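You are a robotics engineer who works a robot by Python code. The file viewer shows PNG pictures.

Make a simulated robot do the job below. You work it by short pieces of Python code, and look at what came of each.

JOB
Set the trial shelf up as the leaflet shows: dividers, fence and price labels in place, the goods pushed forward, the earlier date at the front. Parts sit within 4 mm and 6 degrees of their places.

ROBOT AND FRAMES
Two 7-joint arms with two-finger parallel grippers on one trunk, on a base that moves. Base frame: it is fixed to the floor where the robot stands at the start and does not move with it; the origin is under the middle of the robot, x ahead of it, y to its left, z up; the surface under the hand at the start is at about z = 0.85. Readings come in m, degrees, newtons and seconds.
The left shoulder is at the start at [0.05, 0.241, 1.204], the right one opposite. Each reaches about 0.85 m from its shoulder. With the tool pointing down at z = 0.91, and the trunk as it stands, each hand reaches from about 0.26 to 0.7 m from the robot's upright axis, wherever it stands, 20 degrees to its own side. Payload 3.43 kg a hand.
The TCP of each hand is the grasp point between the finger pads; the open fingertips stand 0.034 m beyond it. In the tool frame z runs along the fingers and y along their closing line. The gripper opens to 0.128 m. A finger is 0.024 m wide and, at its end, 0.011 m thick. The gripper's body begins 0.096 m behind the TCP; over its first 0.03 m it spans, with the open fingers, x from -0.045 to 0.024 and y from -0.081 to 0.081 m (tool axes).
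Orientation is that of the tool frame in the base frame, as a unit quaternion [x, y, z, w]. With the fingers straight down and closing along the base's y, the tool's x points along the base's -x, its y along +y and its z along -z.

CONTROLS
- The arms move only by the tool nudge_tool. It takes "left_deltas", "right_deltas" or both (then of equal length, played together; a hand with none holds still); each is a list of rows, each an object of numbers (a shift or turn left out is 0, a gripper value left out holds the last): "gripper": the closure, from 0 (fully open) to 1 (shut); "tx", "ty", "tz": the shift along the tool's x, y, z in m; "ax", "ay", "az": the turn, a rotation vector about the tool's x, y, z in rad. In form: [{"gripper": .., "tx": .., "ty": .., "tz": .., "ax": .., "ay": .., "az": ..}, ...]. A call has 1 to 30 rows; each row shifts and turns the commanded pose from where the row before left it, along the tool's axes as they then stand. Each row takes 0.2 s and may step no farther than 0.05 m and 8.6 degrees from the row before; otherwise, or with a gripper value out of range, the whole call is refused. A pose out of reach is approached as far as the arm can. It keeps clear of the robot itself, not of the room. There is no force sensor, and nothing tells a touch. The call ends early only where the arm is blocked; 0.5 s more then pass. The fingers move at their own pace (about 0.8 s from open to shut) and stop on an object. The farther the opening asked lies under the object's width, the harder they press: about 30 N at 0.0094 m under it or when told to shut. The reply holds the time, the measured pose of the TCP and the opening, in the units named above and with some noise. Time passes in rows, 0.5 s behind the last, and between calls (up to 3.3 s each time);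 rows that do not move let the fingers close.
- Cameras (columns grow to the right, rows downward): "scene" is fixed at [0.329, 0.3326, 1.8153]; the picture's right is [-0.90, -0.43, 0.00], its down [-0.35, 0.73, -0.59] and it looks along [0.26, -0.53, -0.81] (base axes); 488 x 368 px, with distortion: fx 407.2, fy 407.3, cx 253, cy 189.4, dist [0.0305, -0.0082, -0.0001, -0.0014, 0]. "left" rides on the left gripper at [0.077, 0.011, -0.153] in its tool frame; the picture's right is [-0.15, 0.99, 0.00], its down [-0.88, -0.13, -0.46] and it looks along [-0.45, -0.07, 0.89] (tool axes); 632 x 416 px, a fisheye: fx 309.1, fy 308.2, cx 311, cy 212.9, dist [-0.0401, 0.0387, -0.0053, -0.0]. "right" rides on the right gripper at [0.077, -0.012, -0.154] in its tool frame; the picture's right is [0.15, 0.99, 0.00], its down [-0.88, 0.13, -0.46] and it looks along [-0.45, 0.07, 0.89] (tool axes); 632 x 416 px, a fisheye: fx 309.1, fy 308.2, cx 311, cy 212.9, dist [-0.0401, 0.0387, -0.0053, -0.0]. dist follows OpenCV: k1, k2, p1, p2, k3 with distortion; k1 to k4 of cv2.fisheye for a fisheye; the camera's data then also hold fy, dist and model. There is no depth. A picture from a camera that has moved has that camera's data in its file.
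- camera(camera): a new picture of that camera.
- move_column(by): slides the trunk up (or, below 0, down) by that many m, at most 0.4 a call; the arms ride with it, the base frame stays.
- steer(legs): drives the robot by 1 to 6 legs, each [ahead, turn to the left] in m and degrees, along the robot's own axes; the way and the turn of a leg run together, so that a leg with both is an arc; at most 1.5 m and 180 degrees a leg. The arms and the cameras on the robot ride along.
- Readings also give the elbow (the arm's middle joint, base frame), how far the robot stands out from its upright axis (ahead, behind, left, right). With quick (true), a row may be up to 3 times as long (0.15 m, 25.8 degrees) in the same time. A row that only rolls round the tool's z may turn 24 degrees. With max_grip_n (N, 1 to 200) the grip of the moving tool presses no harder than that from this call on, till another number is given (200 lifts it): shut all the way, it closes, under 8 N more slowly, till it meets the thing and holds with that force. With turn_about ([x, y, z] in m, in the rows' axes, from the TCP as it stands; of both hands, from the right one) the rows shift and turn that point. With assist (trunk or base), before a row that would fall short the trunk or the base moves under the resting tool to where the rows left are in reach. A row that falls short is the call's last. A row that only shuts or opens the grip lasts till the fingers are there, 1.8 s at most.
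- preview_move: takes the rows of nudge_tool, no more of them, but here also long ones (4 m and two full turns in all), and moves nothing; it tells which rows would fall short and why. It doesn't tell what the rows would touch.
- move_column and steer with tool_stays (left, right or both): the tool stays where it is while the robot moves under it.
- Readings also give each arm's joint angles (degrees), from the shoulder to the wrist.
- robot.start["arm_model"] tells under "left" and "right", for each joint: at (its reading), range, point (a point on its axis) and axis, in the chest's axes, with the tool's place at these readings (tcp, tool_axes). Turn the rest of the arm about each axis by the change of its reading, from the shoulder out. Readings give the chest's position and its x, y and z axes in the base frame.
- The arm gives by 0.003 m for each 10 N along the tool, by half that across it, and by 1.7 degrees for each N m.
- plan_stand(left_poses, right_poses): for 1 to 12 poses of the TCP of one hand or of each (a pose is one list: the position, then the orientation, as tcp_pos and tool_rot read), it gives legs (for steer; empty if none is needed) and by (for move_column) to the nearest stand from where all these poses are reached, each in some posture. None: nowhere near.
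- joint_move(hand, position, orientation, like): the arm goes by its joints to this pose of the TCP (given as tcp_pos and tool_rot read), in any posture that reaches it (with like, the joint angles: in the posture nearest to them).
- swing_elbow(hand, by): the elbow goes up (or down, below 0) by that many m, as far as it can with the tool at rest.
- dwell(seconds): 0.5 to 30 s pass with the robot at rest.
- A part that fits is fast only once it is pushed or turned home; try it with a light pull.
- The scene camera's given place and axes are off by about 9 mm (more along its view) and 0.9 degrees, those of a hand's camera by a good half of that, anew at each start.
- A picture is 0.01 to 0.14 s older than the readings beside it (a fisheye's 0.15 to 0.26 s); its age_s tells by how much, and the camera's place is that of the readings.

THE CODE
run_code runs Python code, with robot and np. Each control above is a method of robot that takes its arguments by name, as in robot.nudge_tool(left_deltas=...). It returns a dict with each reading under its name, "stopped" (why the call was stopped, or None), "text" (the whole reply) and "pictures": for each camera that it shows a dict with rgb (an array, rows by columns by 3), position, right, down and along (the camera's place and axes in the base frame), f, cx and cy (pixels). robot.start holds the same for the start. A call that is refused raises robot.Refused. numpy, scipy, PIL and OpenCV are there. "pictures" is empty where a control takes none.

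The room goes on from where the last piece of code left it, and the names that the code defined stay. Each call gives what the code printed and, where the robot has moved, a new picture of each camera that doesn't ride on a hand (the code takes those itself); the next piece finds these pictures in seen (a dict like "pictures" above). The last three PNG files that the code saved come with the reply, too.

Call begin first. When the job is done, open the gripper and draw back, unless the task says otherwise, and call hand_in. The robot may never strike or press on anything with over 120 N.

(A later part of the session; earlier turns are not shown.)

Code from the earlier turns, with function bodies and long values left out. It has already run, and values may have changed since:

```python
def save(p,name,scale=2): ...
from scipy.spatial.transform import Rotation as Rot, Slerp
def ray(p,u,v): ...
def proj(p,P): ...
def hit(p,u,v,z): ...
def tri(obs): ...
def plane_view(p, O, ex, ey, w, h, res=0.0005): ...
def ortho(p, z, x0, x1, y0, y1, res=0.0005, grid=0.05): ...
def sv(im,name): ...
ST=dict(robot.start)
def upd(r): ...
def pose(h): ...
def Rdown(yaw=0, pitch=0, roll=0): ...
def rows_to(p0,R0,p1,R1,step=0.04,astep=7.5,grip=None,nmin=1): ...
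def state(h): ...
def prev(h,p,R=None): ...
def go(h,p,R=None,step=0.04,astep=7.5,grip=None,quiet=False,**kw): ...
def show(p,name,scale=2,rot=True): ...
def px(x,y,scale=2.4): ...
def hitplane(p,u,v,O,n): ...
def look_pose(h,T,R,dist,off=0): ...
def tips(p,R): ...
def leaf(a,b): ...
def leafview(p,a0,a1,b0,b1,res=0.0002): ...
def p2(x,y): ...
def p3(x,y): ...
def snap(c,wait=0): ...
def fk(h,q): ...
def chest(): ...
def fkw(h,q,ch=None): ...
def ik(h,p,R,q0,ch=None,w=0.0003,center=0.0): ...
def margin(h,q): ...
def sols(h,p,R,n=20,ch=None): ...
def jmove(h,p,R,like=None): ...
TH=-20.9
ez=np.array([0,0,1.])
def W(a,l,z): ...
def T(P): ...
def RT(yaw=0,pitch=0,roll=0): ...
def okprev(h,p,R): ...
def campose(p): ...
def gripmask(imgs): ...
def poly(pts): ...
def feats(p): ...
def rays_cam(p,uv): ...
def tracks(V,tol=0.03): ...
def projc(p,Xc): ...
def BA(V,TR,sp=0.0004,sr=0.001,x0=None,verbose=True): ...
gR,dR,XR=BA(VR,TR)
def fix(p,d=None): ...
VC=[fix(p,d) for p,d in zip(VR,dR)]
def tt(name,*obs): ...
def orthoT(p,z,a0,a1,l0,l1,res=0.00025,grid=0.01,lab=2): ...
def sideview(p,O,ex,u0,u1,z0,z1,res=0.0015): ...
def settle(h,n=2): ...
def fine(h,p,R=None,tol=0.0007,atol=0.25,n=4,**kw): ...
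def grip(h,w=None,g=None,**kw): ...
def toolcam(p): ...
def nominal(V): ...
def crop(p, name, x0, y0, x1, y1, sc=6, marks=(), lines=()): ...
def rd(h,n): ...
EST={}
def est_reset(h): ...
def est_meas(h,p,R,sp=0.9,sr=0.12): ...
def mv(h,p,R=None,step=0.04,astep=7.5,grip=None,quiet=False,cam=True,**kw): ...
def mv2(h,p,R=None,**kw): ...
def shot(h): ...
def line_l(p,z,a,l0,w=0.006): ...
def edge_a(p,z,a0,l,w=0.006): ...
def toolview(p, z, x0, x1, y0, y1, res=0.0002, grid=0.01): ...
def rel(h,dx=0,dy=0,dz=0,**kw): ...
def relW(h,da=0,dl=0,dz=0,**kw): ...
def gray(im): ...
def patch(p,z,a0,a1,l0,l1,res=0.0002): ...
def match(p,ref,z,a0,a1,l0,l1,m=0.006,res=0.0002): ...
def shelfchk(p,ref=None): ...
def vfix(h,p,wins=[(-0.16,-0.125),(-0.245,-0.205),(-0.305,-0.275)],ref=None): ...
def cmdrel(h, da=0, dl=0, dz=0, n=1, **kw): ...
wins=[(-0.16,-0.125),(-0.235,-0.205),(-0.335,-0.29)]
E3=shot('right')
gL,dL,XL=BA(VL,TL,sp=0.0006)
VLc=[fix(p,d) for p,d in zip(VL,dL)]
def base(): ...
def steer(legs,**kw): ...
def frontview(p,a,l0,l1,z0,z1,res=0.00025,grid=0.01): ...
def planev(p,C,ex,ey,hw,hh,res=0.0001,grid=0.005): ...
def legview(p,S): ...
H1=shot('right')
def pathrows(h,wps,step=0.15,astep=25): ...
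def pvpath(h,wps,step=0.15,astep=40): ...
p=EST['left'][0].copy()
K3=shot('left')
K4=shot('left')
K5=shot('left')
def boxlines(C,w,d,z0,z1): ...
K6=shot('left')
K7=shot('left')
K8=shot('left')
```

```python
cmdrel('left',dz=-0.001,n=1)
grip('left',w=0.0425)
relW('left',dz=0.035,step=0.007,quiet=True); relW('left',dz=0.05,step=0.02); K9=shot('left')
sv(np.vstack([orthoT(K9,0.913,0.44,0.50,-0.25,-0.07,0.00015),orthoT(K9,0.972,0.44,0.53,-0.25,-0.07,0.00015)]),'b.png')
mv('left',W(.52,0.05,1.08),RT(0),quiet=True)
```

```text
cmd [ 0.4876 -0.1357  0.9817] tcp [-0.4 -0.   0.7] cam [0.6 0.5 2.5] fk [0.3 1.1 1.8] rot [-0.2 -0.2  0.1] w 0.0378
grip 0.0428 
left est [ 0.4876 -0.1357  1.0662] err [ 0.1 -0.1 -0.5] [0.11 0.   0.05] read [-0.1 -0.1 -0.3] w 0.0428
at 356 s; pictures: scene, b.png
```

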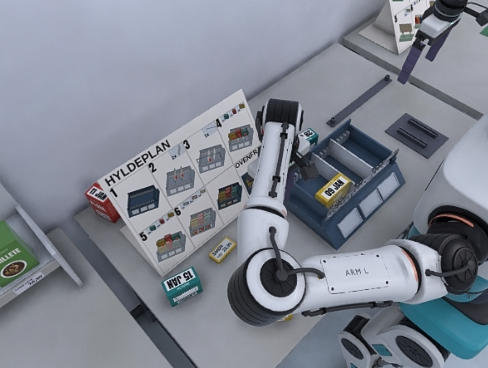

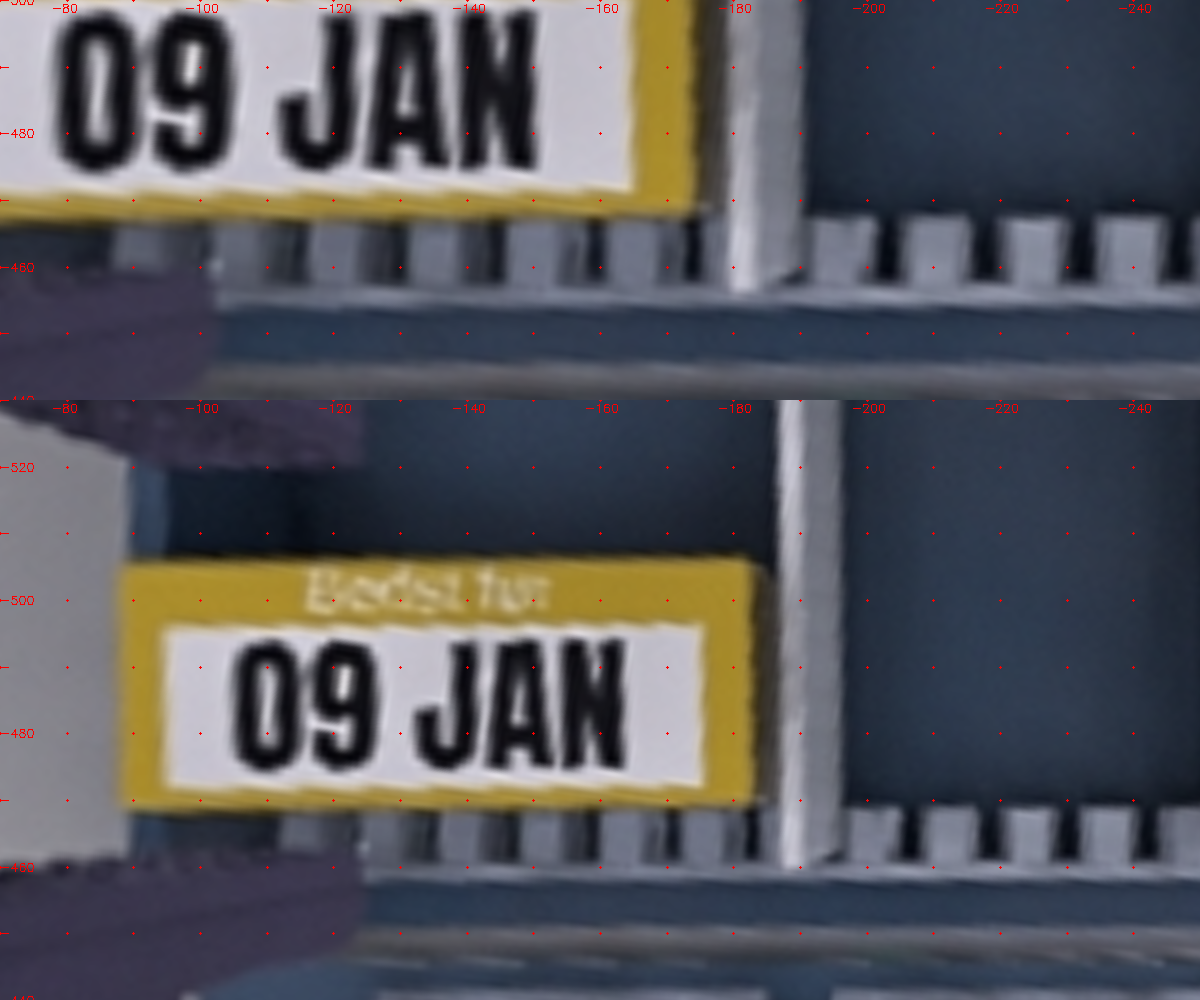

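```python
sv(np.hstack([orthoT(p,z,0.53,0.65,0.23,0.36,0.00025) for p,z in [(VLc[1],0.917),(VLc[0],0.917),(VLc[5],0.917)]]),'a.png')
pvpath('left',[(W(.58,.29,1.05),RT(75)),(W(.58,.29,.93),RT(75)),(W(.58,.29,1.08),RT(75)),(W(.52,0.0,1.08),RT(-10)),(W(.49,-.309,1.08),RT(-90)),(W(.49,-.309,.98),RT(-90))])
```

```text
[2, 3, 5, 8, 11, 12] every row is in reach
at 356 s; pictures: scene, a.png
```

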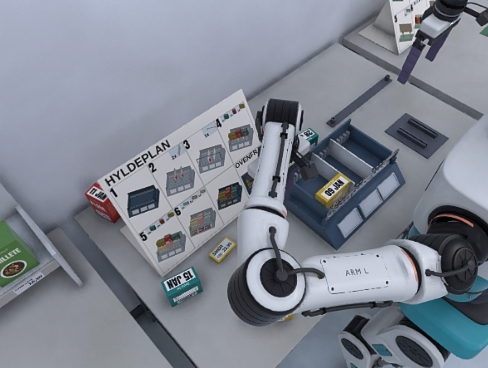

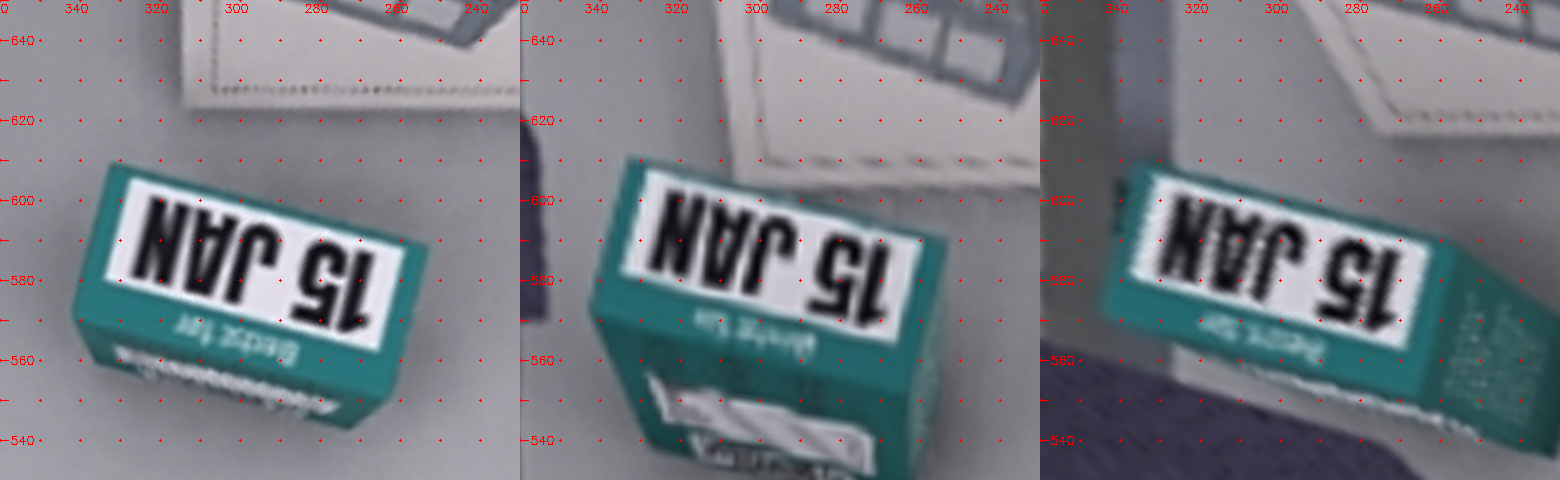

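```python
grip('left',w=0.068)
mv('left',W(.5795,.2955,1.06),RT(75.7),quiet=True)
mv2('left',W(.5795,.2955,1.03),RT(75.7),step=0.03); K1=shot('left')
mv2('left',W(.5795,.2955,0.965),RT(75.7),step=0.02); K2=shot('left')
sv(np.hstack([toolview(K1,1.03-0.92,-0.07,0.07,-0.04,0.04),toolview(K2,0.965-0.92,-0.07,0.07,-0.04,0.04)]),'a.png'); print(ST['left_joint angles']); show(K1,'b.png',2.4)
```

```text
grip 0.0678 
left est [0.5796 0.2956 1.0305] err [0.1 0.1 0.5] [0.16 0.07 0.01] read [ 0.8 -0.3  1.3] w 0.0678
left est [0.5794 0.2958 0.9647] err [-0.1  0.3 -0.3] [-0.06  0.01  0.02] read [-0.4  1.  -0.3] w 0.0678
[116.9, 74.2, -124.1, 85.4, 97.8, -82.5, 83.5]
at 365 s; pictures: scene, a.png, b.png
```

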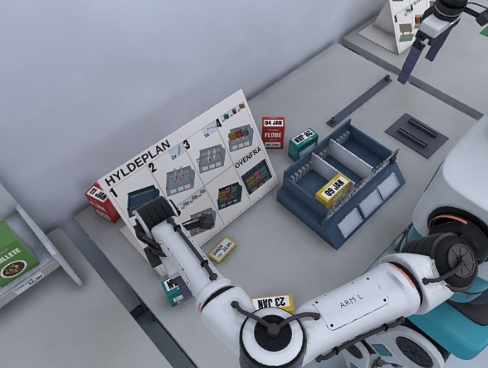

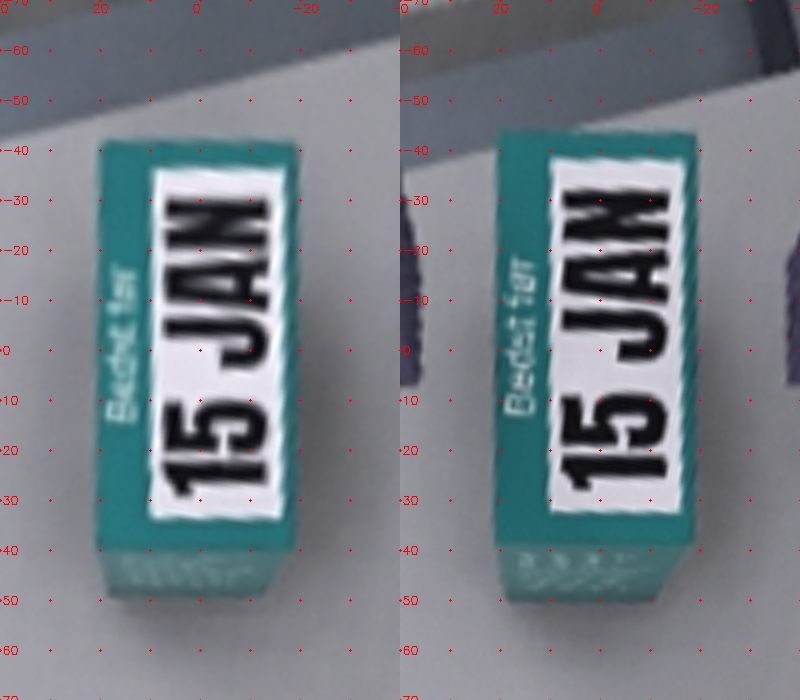

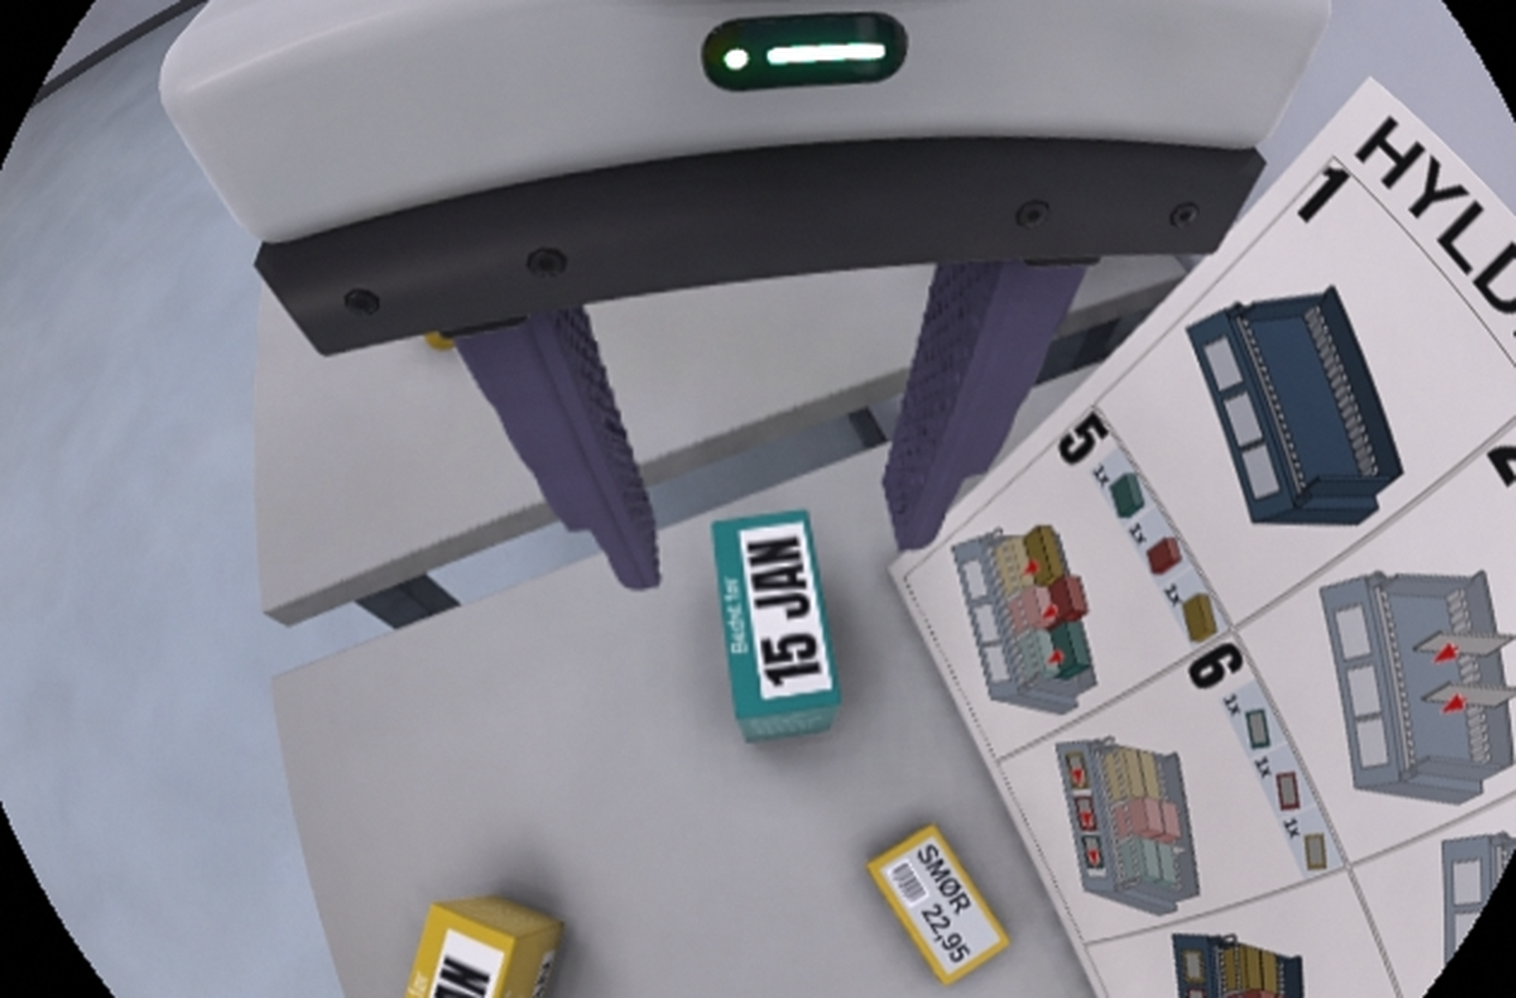

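```python
for nm,X,c in [('t15',XL,(0.58,0.295)),('y09',XL,(0.44,0.04)),('y23',XL,(0.395,0.185)),('ylab',XL,(0.597,0.156)),('t28',XR,(0.687,-0.23)),('r04',XR,(0.775,-0.2)),('y09r',XR,(0.44,0.04))]:
    Q=T(X); s=(np.hypot(Q[:,0]-c[0],Q[:,1]-c[1])<0.035); z=np.sort(Q[s,2]); print(nm,len(z),np.round(np.percentile(z,[10,30,50,70,90]),4))
for h,p in [('left',K2),('right',E3)]: print(toolcam(p)['position'])
```

```text
t15 100 [0.9202 0.9215 0.9218 0.9221 0.9225]
y09 113 [0.9178 0.9181 0.9183 0.9185 0.9189]
y23 121 [0.9176 0.918  0.9182 0.9183 0.9186]
ylab 84 [0.8604 0.8612 0.8618 0.8624 0.8637]
t28 92 [0.9217 0.9232 0.9236 0.924  0.9253]
r04 89 [0.8832 0.9415 0.9493 0.9503 0.9513]
y09r 76 [0.8984 0.9182 0.9191 0.9198 0.9206]
[ 0.0851  0.0127 -0.1644]
[ 0.0778 -0.0113 -0.1608]
at 365 s; pictures: none, as the robot has not moved
```

```python
rel('left',dx=-0.0017,dy=0.001,quiet=True)
p=EST['left'][0].copy(); p[2]=0.934; mv('left',p,step=0.012)
grip('left',g=1,max_grip_n=15); K3=shot('left')
relW('left',dz=0.02,step=0.007,quiet=True); relW('left',dz=0.13,step=0.025)
mv('left',W(.52,0.0,1.085),RT(-10),step=0.025,astep=6,quiet=True)
mv2('left',W(.493,-.3087,1.085),RT(-90),step=0.025,astep=6)
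mv2('left',W(.493,-.3087,1.053),RT(-90),step=0.01); K6=shot('left'); print(ST['left_joint angles'])
sv(np.hstack([toolview(K,0.012,-0.07,0.07,-0.04,0.04) for K in (K3,K6)]),'a.png'); 
sv(np.vstack([orthoT(K6,0.913,0.44,0.50,-0.36,-0.16,0.00015),orthoT(K6,0.962,0.44,0.53,-0.36,-0.16,0.00015)]),'b.png')
```

```text
left est [0.5793 0.2975 0.934 ] err [0.6 0.  0. ] [-0.01 -0.    0.01] read [ 1.4 -0.2 -0.1] w 0.0678
grip 0.04 
left est [0.5775 0.2969 1.0826] err [-1.6 -0.5 -1.4] [ 0.02 -0.01 -0.  ] read [-1.3 -0.4 -1.7] w 0.04
left est [ 0.4925 -0.3086  1.0857] err [-0.5  0.1  0.7] [0.04 0.15 0.08] read [-0.5 -0.   1.1] w 0.04
left est [ 0.4931 -0.3086  1.0532] err [0.1 0.1 0.2] [ 0.1  -0.05  0.08] read [ 0.3 -0.4  0.7] w 0.04
[109.9, -3.0, -93.5, 90.8, 109.8, -85.7, 1.7]
at 385 s; pictures: scene, a.png, b.png
```

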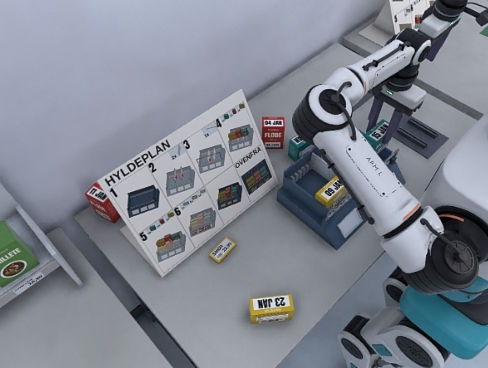

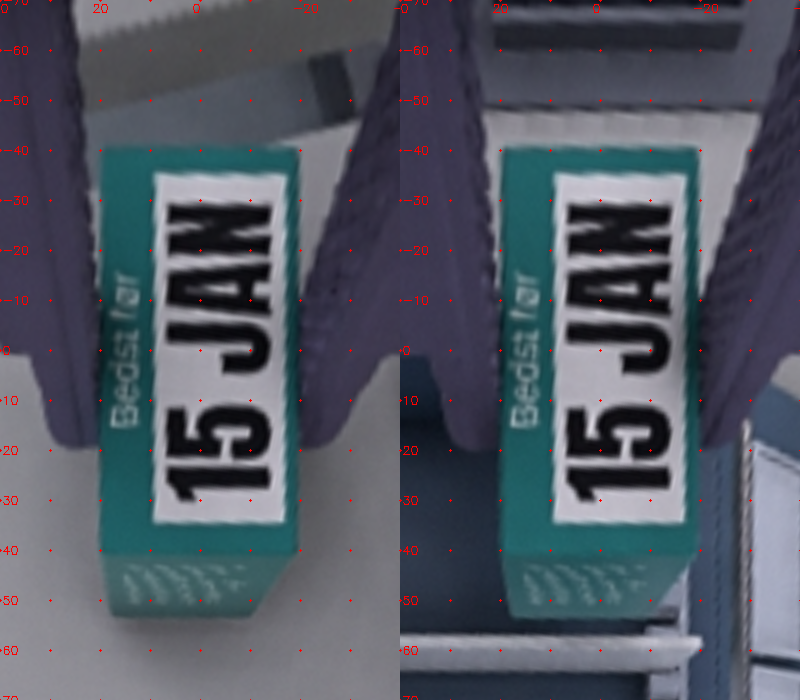

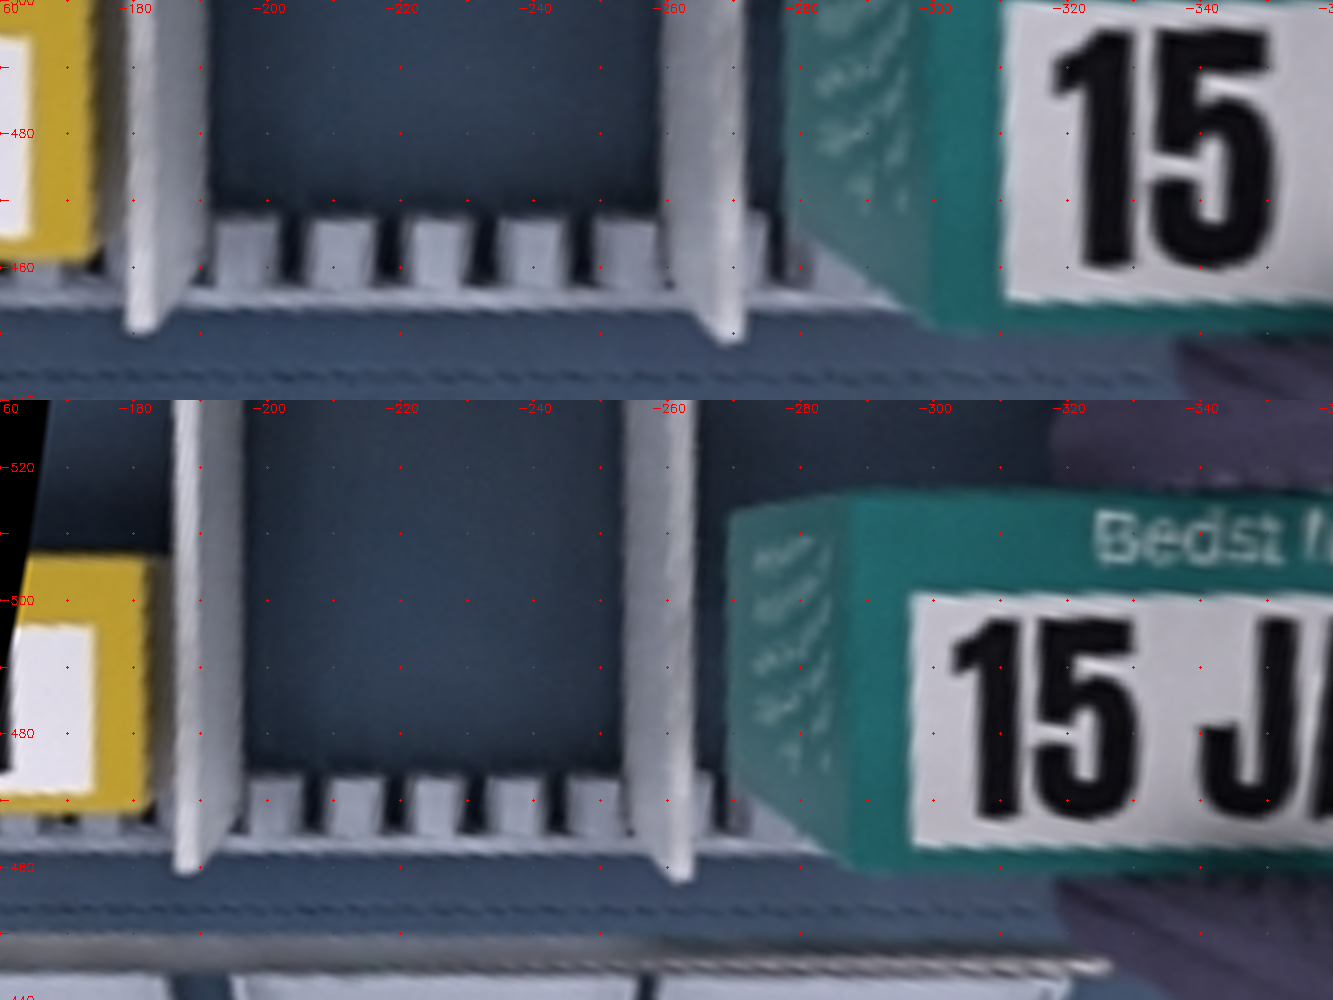

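```python
mv('left',W(.492,-.3083,1.02),RT(-90),step=0.008)
mv('left',W(.492,-.3083,0.988),RT(-90),step=0.008)
mv('left',W(.4887,-.3083,0.988),RT(-90),step=0.002)
cmdrel('left',dz=-0.004,n=2); cmdrel('left',dz=-0.002,n=2); K8=shot('left')
sv(np.vstack([orthoT(K8,0.913,0.44,0.50,-0.36,-0.2,0.00015),orthoT(K8,0.972,0.44,0.53,-0.36,-0.2,0.00015)]),'b.png')
```

```text
left est [ 0.4919 -0.3083  1.0198] err [-0.1 -0.  -0.2] [-0.11 -0.17 -0.11] read [ 0.6  0.2 -0.8] w 0.04
left est [ 0.4914 -0.3082  0.9884] err [-0.6  0.1  0.4] [ 0.05  0.18 -0.12] read [-0.8  0.   1.1] w 0.04
left est [ 0.4888 -0.3085  0.9883] err [ 0.1 -0.2  0.3] [ 0.09 -0.04  0.12] read [ 0.6 -0.7  0.6] w 0.04
cmd [ 0.4888 -0.3085  0.9843] tcp [0.7 0.4 0.8] cam [-0.4  0.4  0.9] fk [ 1.4  0.2 -0.4] rot [-0.  -0.1  0.2] w 0.04
cmd [ 0.4888 -0.3085  0.9823] tcp [ 0.  -0.   1.2] cam [0.3 0.3 1.7] fk [ 1.3 -0.3  1.2] rot [0.  0.1 0.2] w 0.04
at 392 s; pictures: scene, b.png
```

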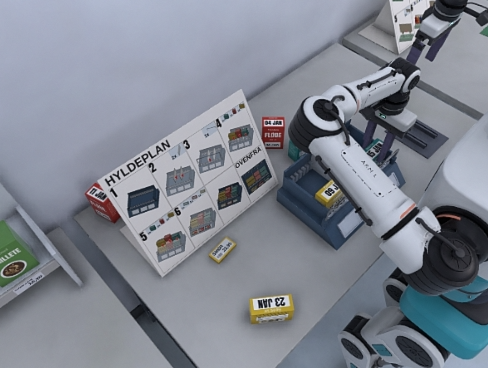

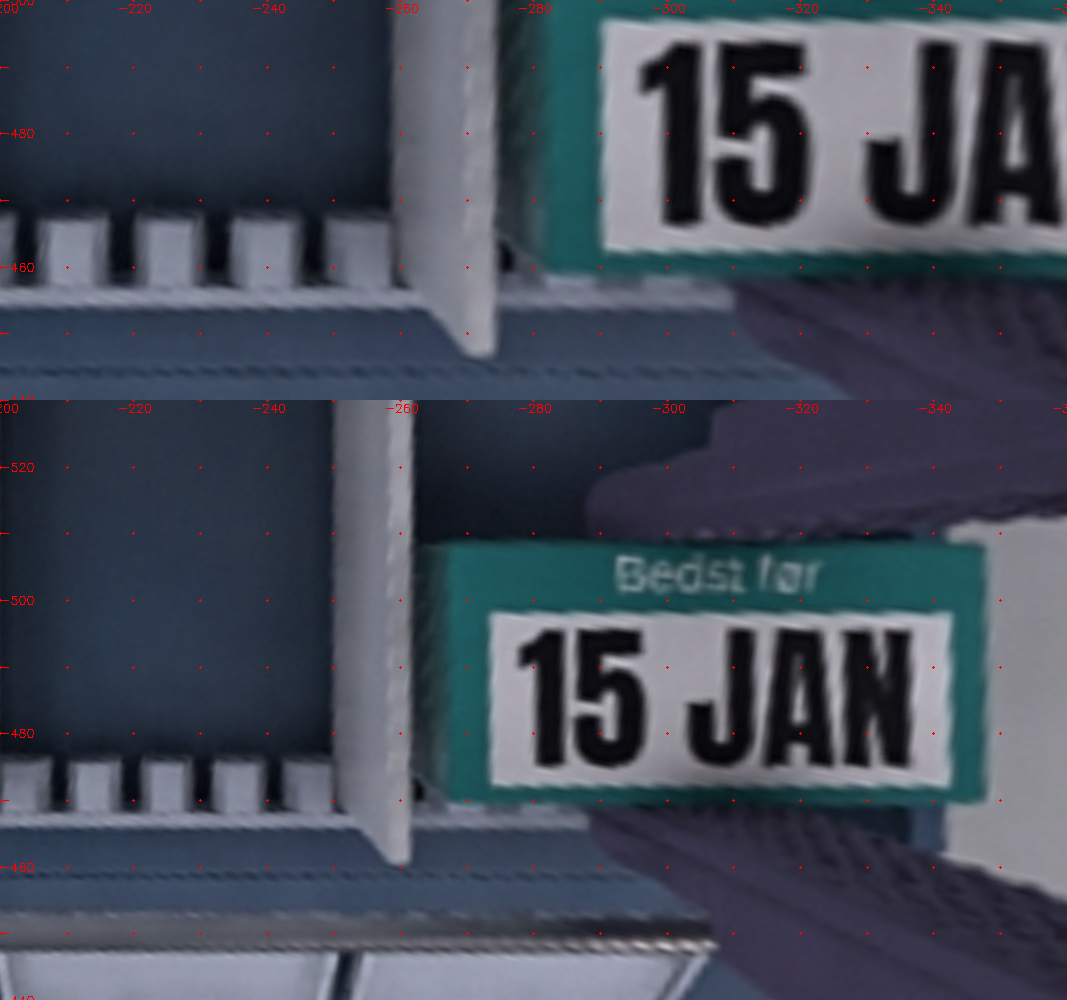

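```python
grip('left',w=0.045)
relW('left',dz=0.035,step=0.007,quiet=True); relW('left',dz=0.07,step=0.02,quiet=True)
mv('left',W(.48,0.15,1.1),RT(0,5),quiet=True)
sv(np.hstack([orthoT(p,0.950,0.72,0.83,-0.26,-0.14,0.0003) for p in (VC[13],VC[5],VC[4],VC[3])]),'a.png')
pvpath('right',[(W(.7,-.3,1.1),RT(47,18)),(W(.775,-.2,1.03),RT(47,18)),(W(.775,-.2,.96),RT(47,18)),(W(.775,-.2,1.1),RT(47,18)),(W(.49,-.226,1.11),RT(90,18)),(W(.49,-.226,1.01),RT(90,18))])
```

```text
grip 0.0477 
[2, 3, 4, 5, 7, 8] every row is in reach
at 400 s; pictures: scene, a.png
```

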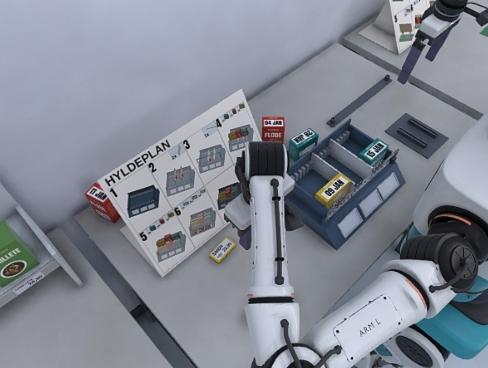

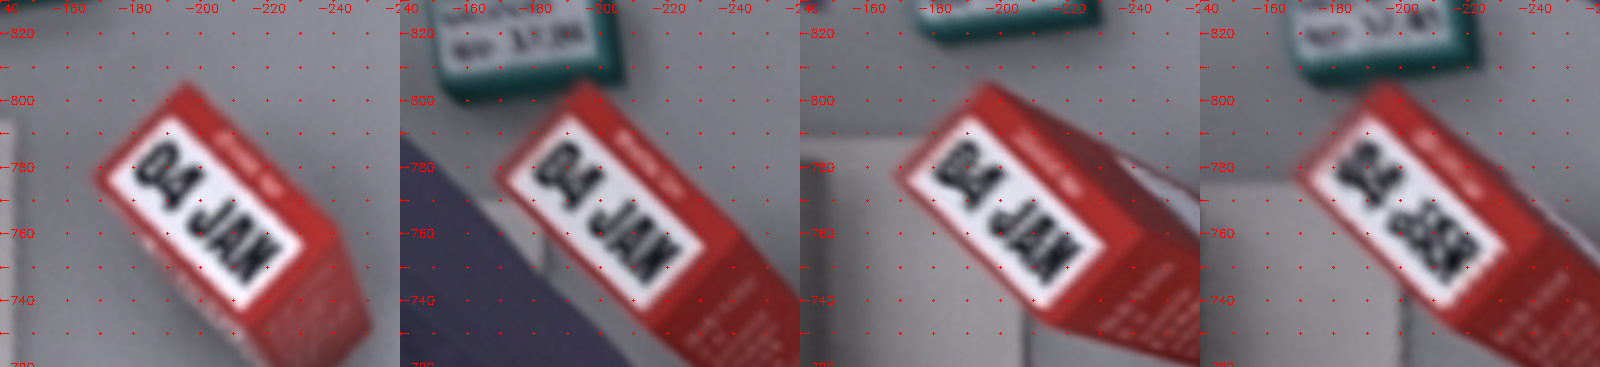

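```python
def boxview(p,C,yaw,z,hl=0.06,hw=0.04,res=0.0002):
    u=Rot.from_euler('z',TH+yaw,degrees=True).apply([1,0,0]); v=np.cross(ez,u)
    return planev(p,W(C[0],C[1],z),-v,-u,hw,hl,res,0.01)
grip('right',w=0.068)
Rr=RT(45.7,18); zt=Rr.apply([0,0,1]); Gp=W(0.769,-0.205,0.935)-0.019*zt
mv('right',W(.7,-.3,1.1),Rr,quiet=True)
mv2('right',Gp+ez*0.06,Rr,step=0.025); K1=shot('right'); print(ST['right_joint angles'])
sv(boxview(K1,(0.769,-0.205),45.7,0.95),'a.png'); show(K1,'b.png',2.4)
```

```text
grip 0.0681 
right est [ 0.7646 -0.2093  1.0137] err [-0.3 -0.1  0.7] [-0.05  0.01  0.21] read [1.2 1.2 0.9] w 0.0681
[90.8, 7.7, -84.3, 57.3, 86.0, -77.4, 4.4]
at 407 s; pictures: scene, a.png, b.png
```

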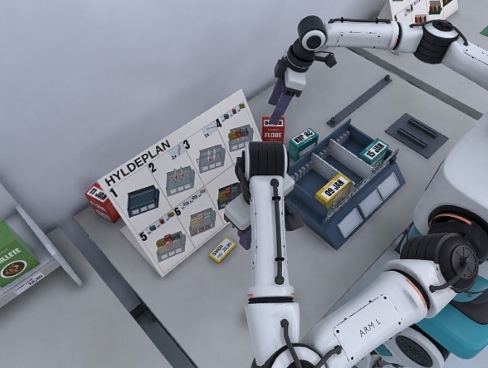

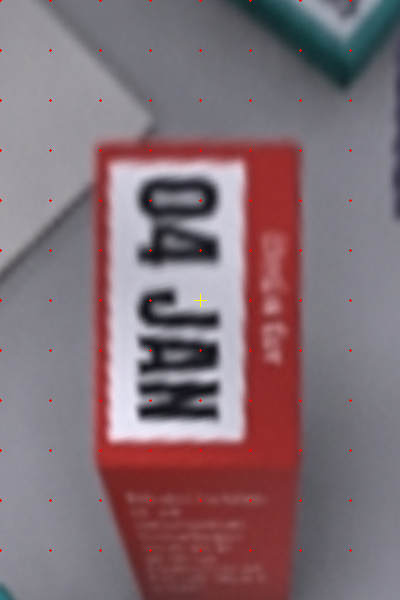

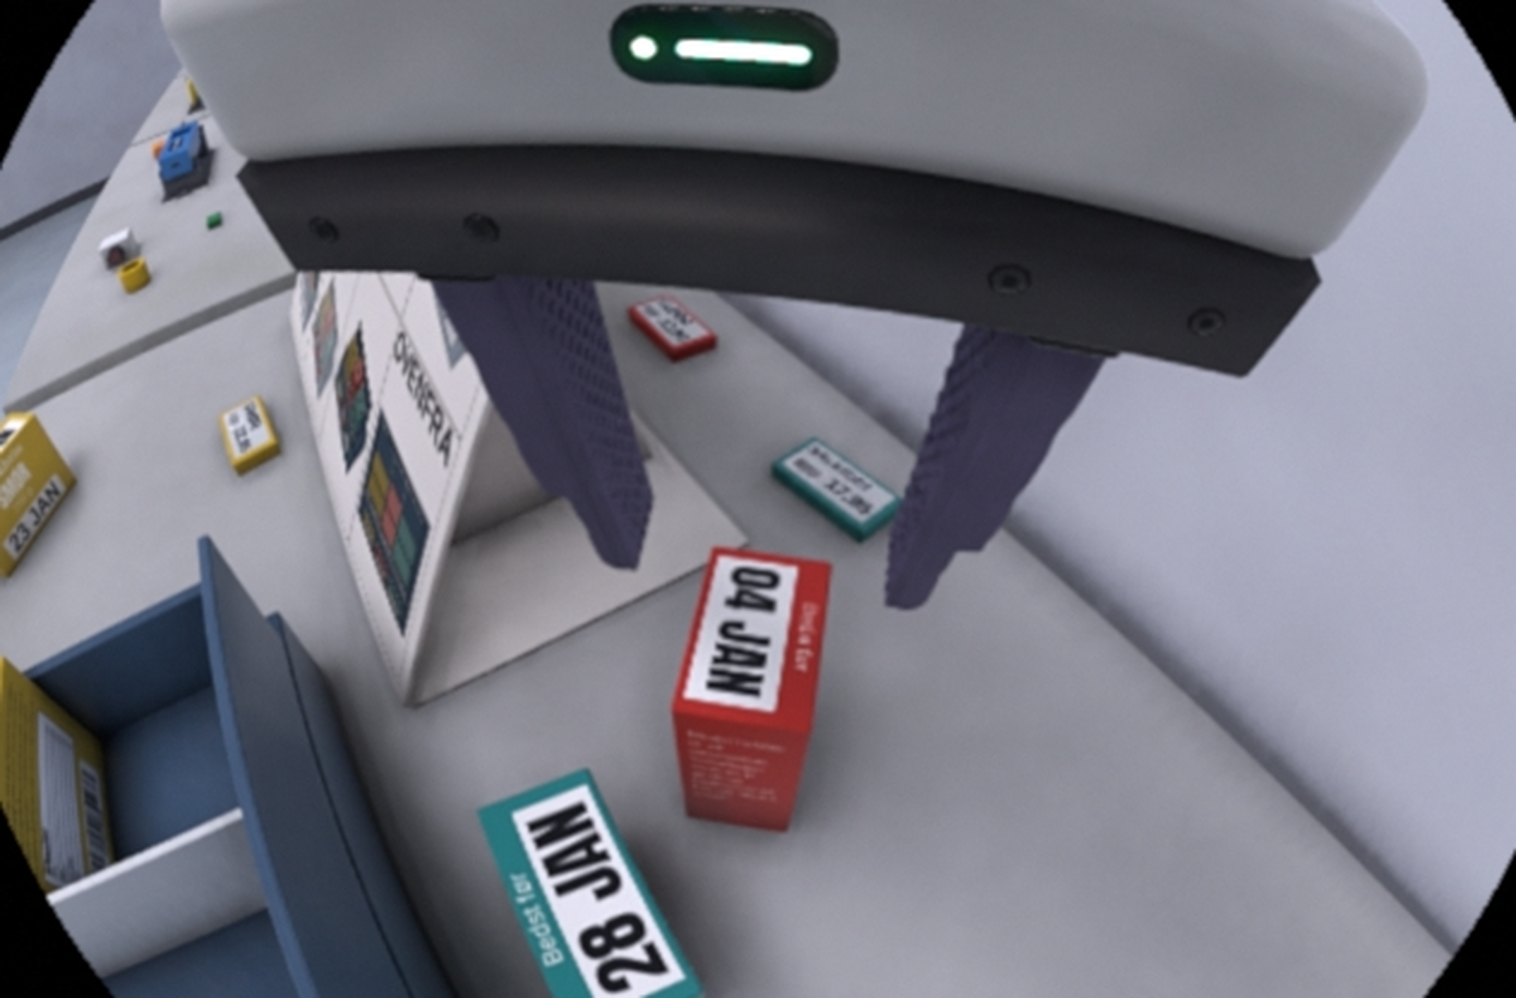

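```python
u=Rot.from_euler('z',TH+45.7,degrees=True).apply([1,0,0]); Cb=W(0.769,-0.205,0.95)-0.0009*u
mv2('right',Gp-0.0009*u,Rr,step=0.012)
grip('right',g=1,max_grip_n=15); K3=shot('right')
pe,Re=EST['right'][:2]; OBJ=Re.inv().apply(Cb-pe); print(OBJ)
def heldview(p,OBJ,Rrel,hl=0.06,hw=0.04,dz=0):
    # Rrel: object axes (u,v,up) in the tool frame
    u_,v_,w_=Rrel.as_matrix().T
    return planev(toolcam(p),OBJ+w_*dz,-v_,-u_,hw,hl,0.0002,0.01)
Rrel=Re.inv()*Rot.from_euler('z',TH+45.7,degrees=True)
relW('right',dz=0.02,step=0.007,quiet=True); relW('right',dz=0.13,step=0.025)
def tcp_for(C,yaw):
    R=Rot.from_euler('z',TH+yaw,degrees=True)*Rrel.inv(); return np.asarray(C)-R.apply(OBJ),R
mv2('right',*tcp_for(W(.494,-.2264,1.10),90),step=0.025,astep=6)
mv2('right',*tcp_for(W(.494,-.2264,1.08),90),step=0.01); K6=shot('right'); print(ST['right_joint angles'])
sv(np.hstack([heldview(K,OBJ,Rrel) for K in (K3,K6)]),'a.png'); show(K6,'c.png',2.4)
sv(np.vstack([orthoT(K6,0.913,0.44,0.50,-0.36,-0.16,0.00015),orthoT(K6,0.962,0.44,0.53,-0.36,-0.16,0.00015)]),'b.png')
```

```text
right est [ 0.7645 -0.21    0.9532] err [ 0.2 -0.1  0.1] [-0.03 -0.05 -0.08] read [ 0.4 -0.6  0.1] w 0.0681
grip 0.0418 
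[-0.0045  0.0002  0.0048]
right est [ 0.765  -0.2105  1.1025] err [-0.1 -0.4 -0.6] [-0.01  0.06 -0.03] read [-0.9 -0.6 -2.2] w 0.0418
right est [ 0.4945 -0.2324  1.1031] err [ 0.3 -0.2 -0.1] [-0.06  0.16 -0.03] read [ 0.7  1.4 -0.8] w 0.0418
right est [ 0.4946 -0.2318  1.0831] err [ 0.4  0.4 -0.1] [ 0.02 -0.06 -0.01] read [ 0.   2.8 -0.6] w 0.0418
[94.3, 29.9, -74.4, 117.8, 101.4, -85.7, 0.8]
at 422 s; pictures: scene, a.png, c.png, b.png
```

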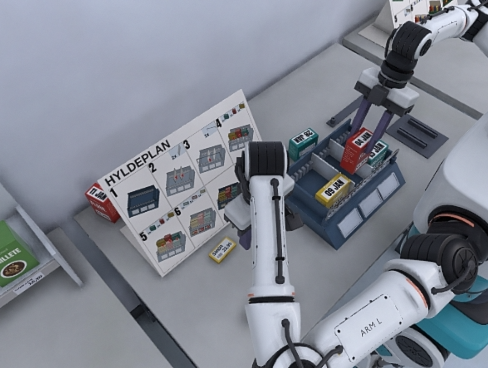

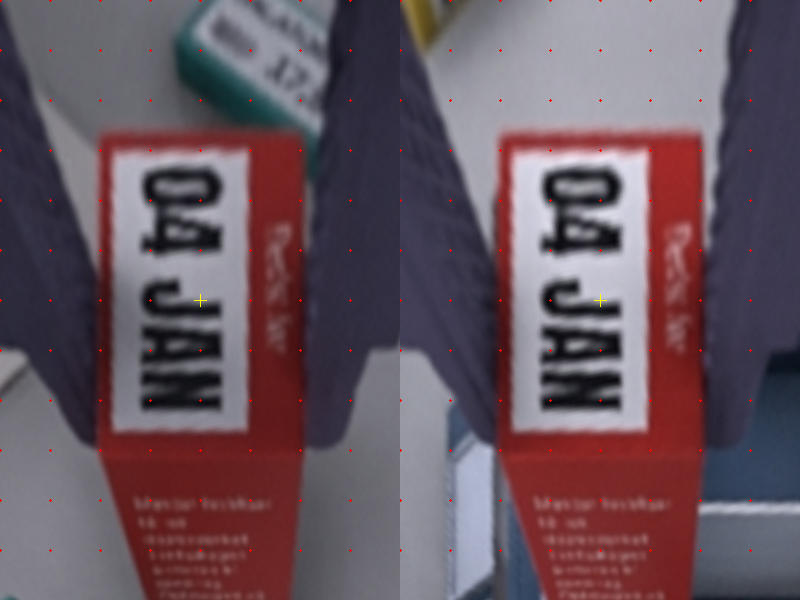

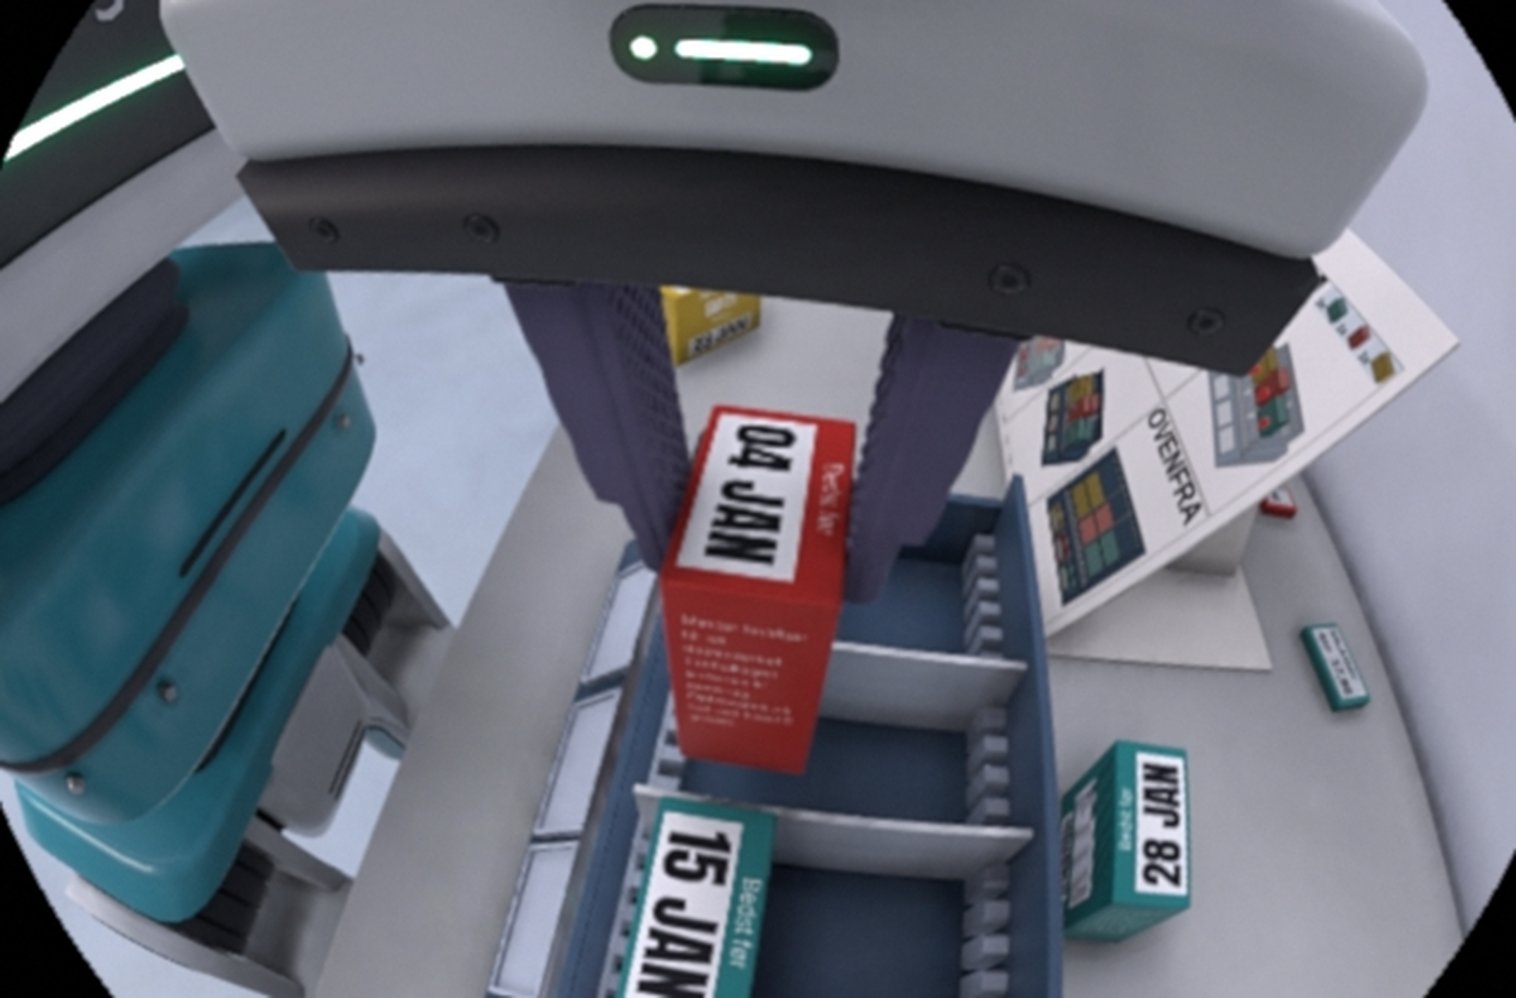

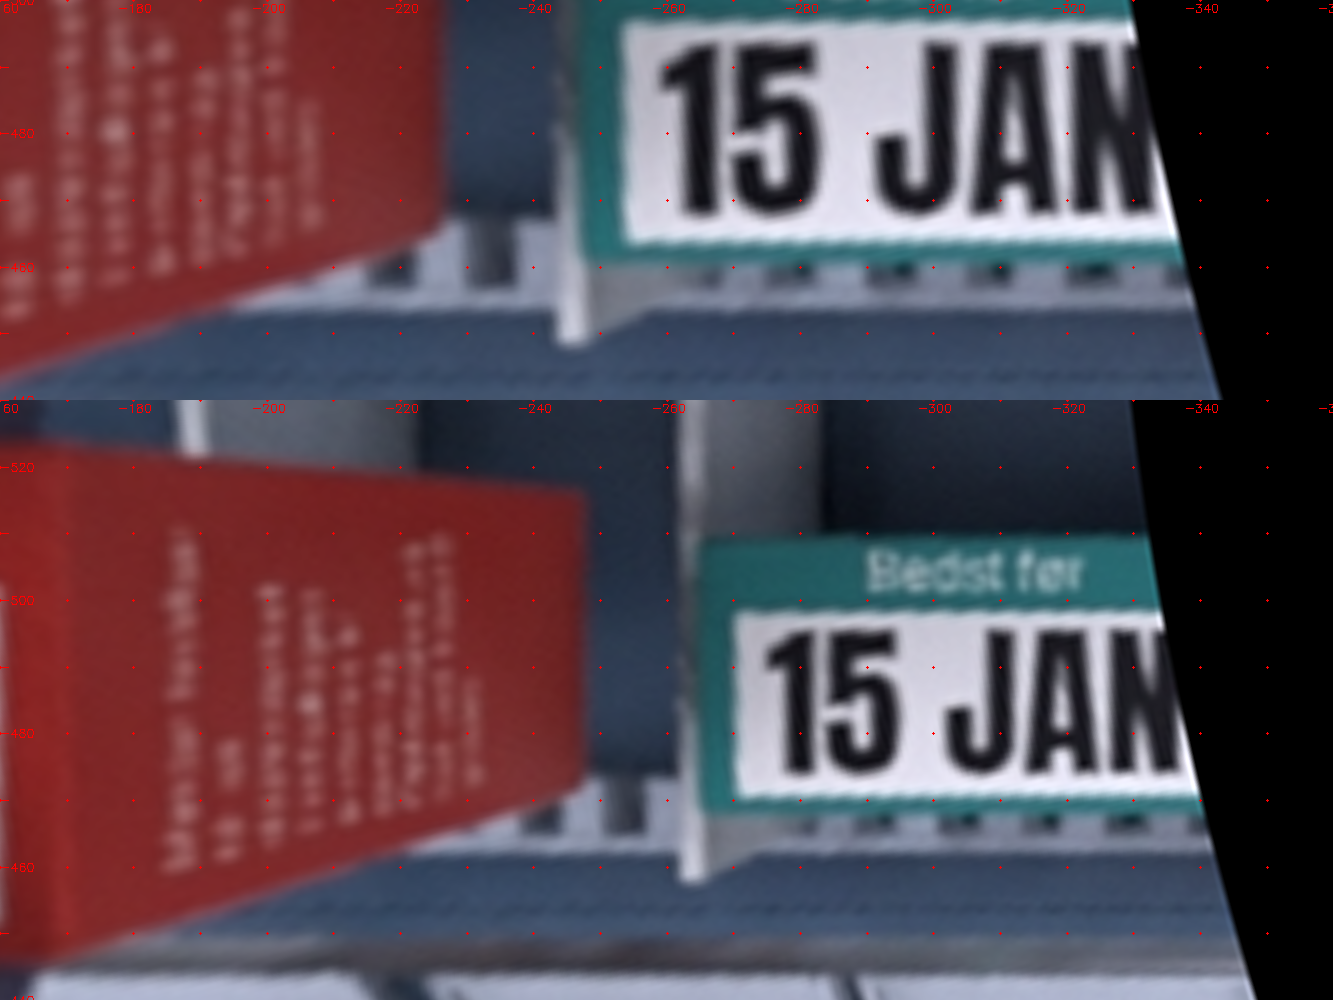

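```python
OBJ=OBJ+Rrel.apply([0.0017,0,0])
mv('right',*tcp_for(W(.494,-.2262,1.066),90),step=0.006); K7=shot('right')
mv('right',*tcp_for(W(.493,-.2262,1.04),90),step=0.006)
mv('right',*tcp_for(W(.493,-.2262,1.004),90),step=0.008)
mv('right',*tcp_for(W(.4895,-.2262,1.004),90),step=0.002)
cmdrel('right',dz=-0.004,n=2); cmdrel('right',dz=-0.002,n=2); K8=shot('right')
sv(np.vstack([orthoT(K7,0.965,0.44,0.53,-0.30,-0.15,0.00015),orthoT(K8,1.0,0.44,0.53,-0.30,-0.15,0.00015)]),'b.png')
```

```text
right est [ 0.4943 -0.2336  1.0694] err [0.1 0.2 0.2] [ 0.02 -0.04 -0.03] read [-0.1  1.9  0.6] w 0.0418
right est [ 0.4934 -0.2331  1.0434] err [0.2 0.6 0.2] [ 0.03 -0.06 -0.05] read [1.6 1.4 1.3] w 0.0418
right est [ 0.4938 -0.2342  1.0077] err [ 0.6 -0.5  0.5] [0.02 0.02 0.18] read [ 1.2 -0.6 -0.1] w 0.0418
right est [ 0.4898 -0.234   1.0073] err [ 0.1 -0.3  0.2] [ 0.02  0.02 -0.02] read [0.7 0.2 1.1] w 0.0418
cmd [ 0.4898 -0.234   1.0033] tcp [ 0.2  0.1 -1. ] cam [-1.4 -1.1  0.6] fk [0.1 1.1 0.5] rot [-0.1  0.  -0.1] w 0.0418
cmd [ 0.4898 -0.234   1.0013] tcp [0.2 0.1 1. ] cam [-1.4 -1.1  2.6] fk [-0.6  1.   2.1] rot [-0.1 -0.   0. ] w 0.0418
at 431 s; pictures: scene, b.png
```

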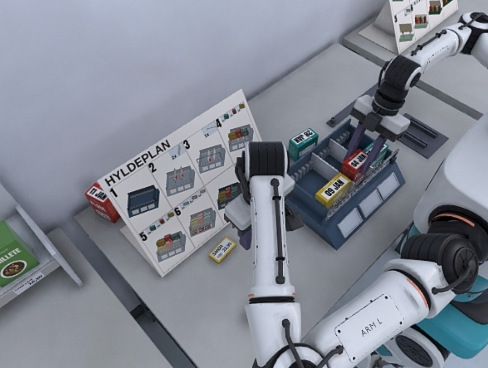

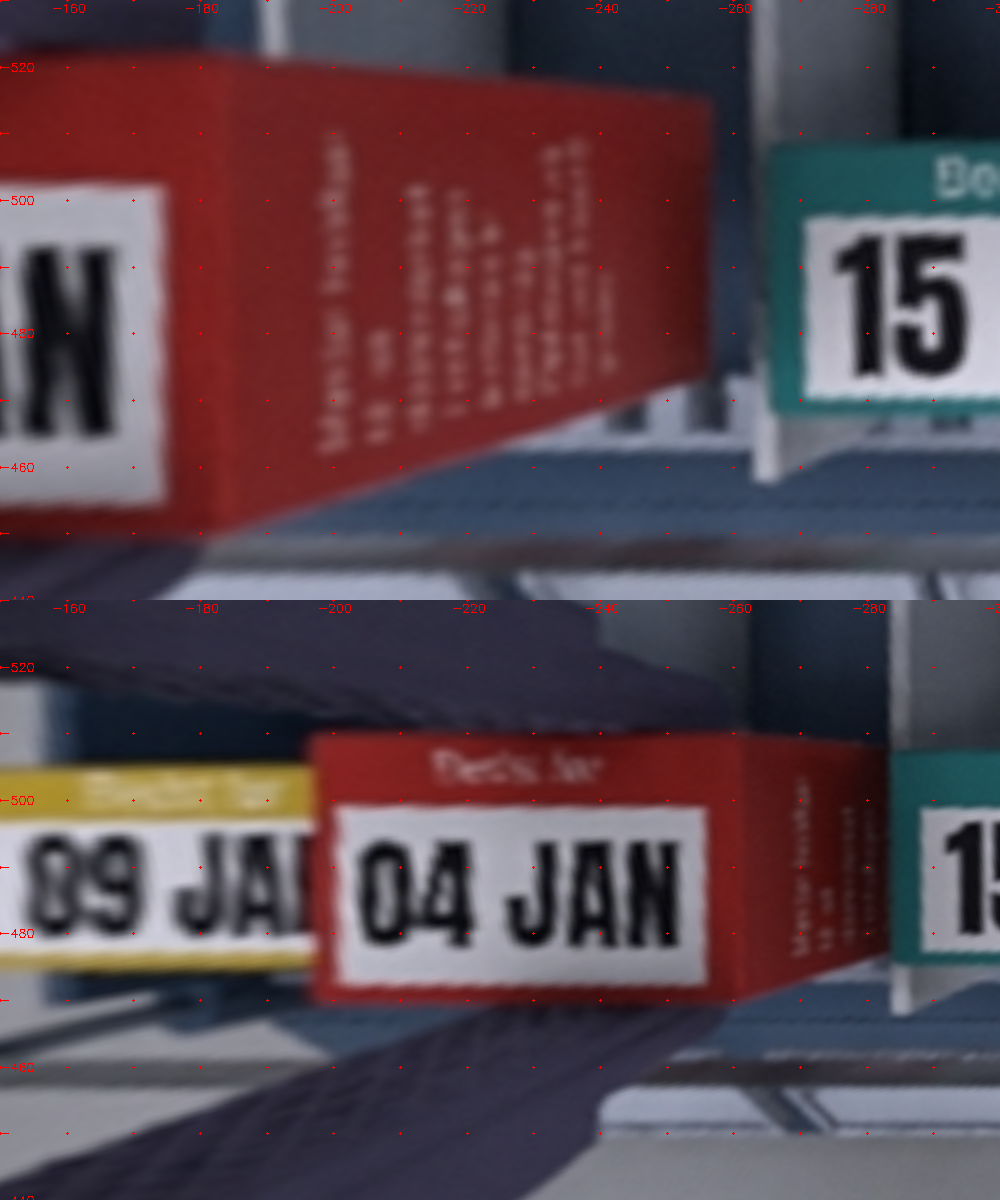

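```python
cmdrel('right',dz=0.0012)
grip('right',w=0.048)
relW('right',dz=0.04,step=0.007,quiet=True); relW('right',dz=0.04,step=0.02,quiet=True)
grip('right',g=0)
mv2('right',W(0.56,-0.215,1.09),RT()); H2=shot('right'); show(H2,'a.png',2.4)
print([match(H2,VC[9],0.913,0.452,0.462,*w) for w in wins])
sv(np.vstack([orthoT(H2,z,0.445,0.525,-0.385,-0.055) for z in (0.9685,1.0,0.9725,0.913)]),'b.png')
```

```text
cmd [ 0.4898 -0.234   1.0025] tcp [ 0.2  0.1 -0.2] cam [-1.3 -1.1  1.4] fk [-0.5  1.1  0.8] rot [-0.1 -0.   0. ] w 0.0418
grip 0.0479 
grip 0.1279 
right est [ 0.5602 -0.2146  1.0894] err [ 0.2  0.4 -0.6] [ 0.1  -0.08  0.07] read [ 1.2  0.9 -0.8] w 0.1279
[array([ 0.2 , -0.4 ,  0.98]), array([ 0.2 , -0.4 ,  0.98]), array([ 0.2 , -0.6 ,  0.96])]
at 442 s; pictures: scene, a.png, b.png
```

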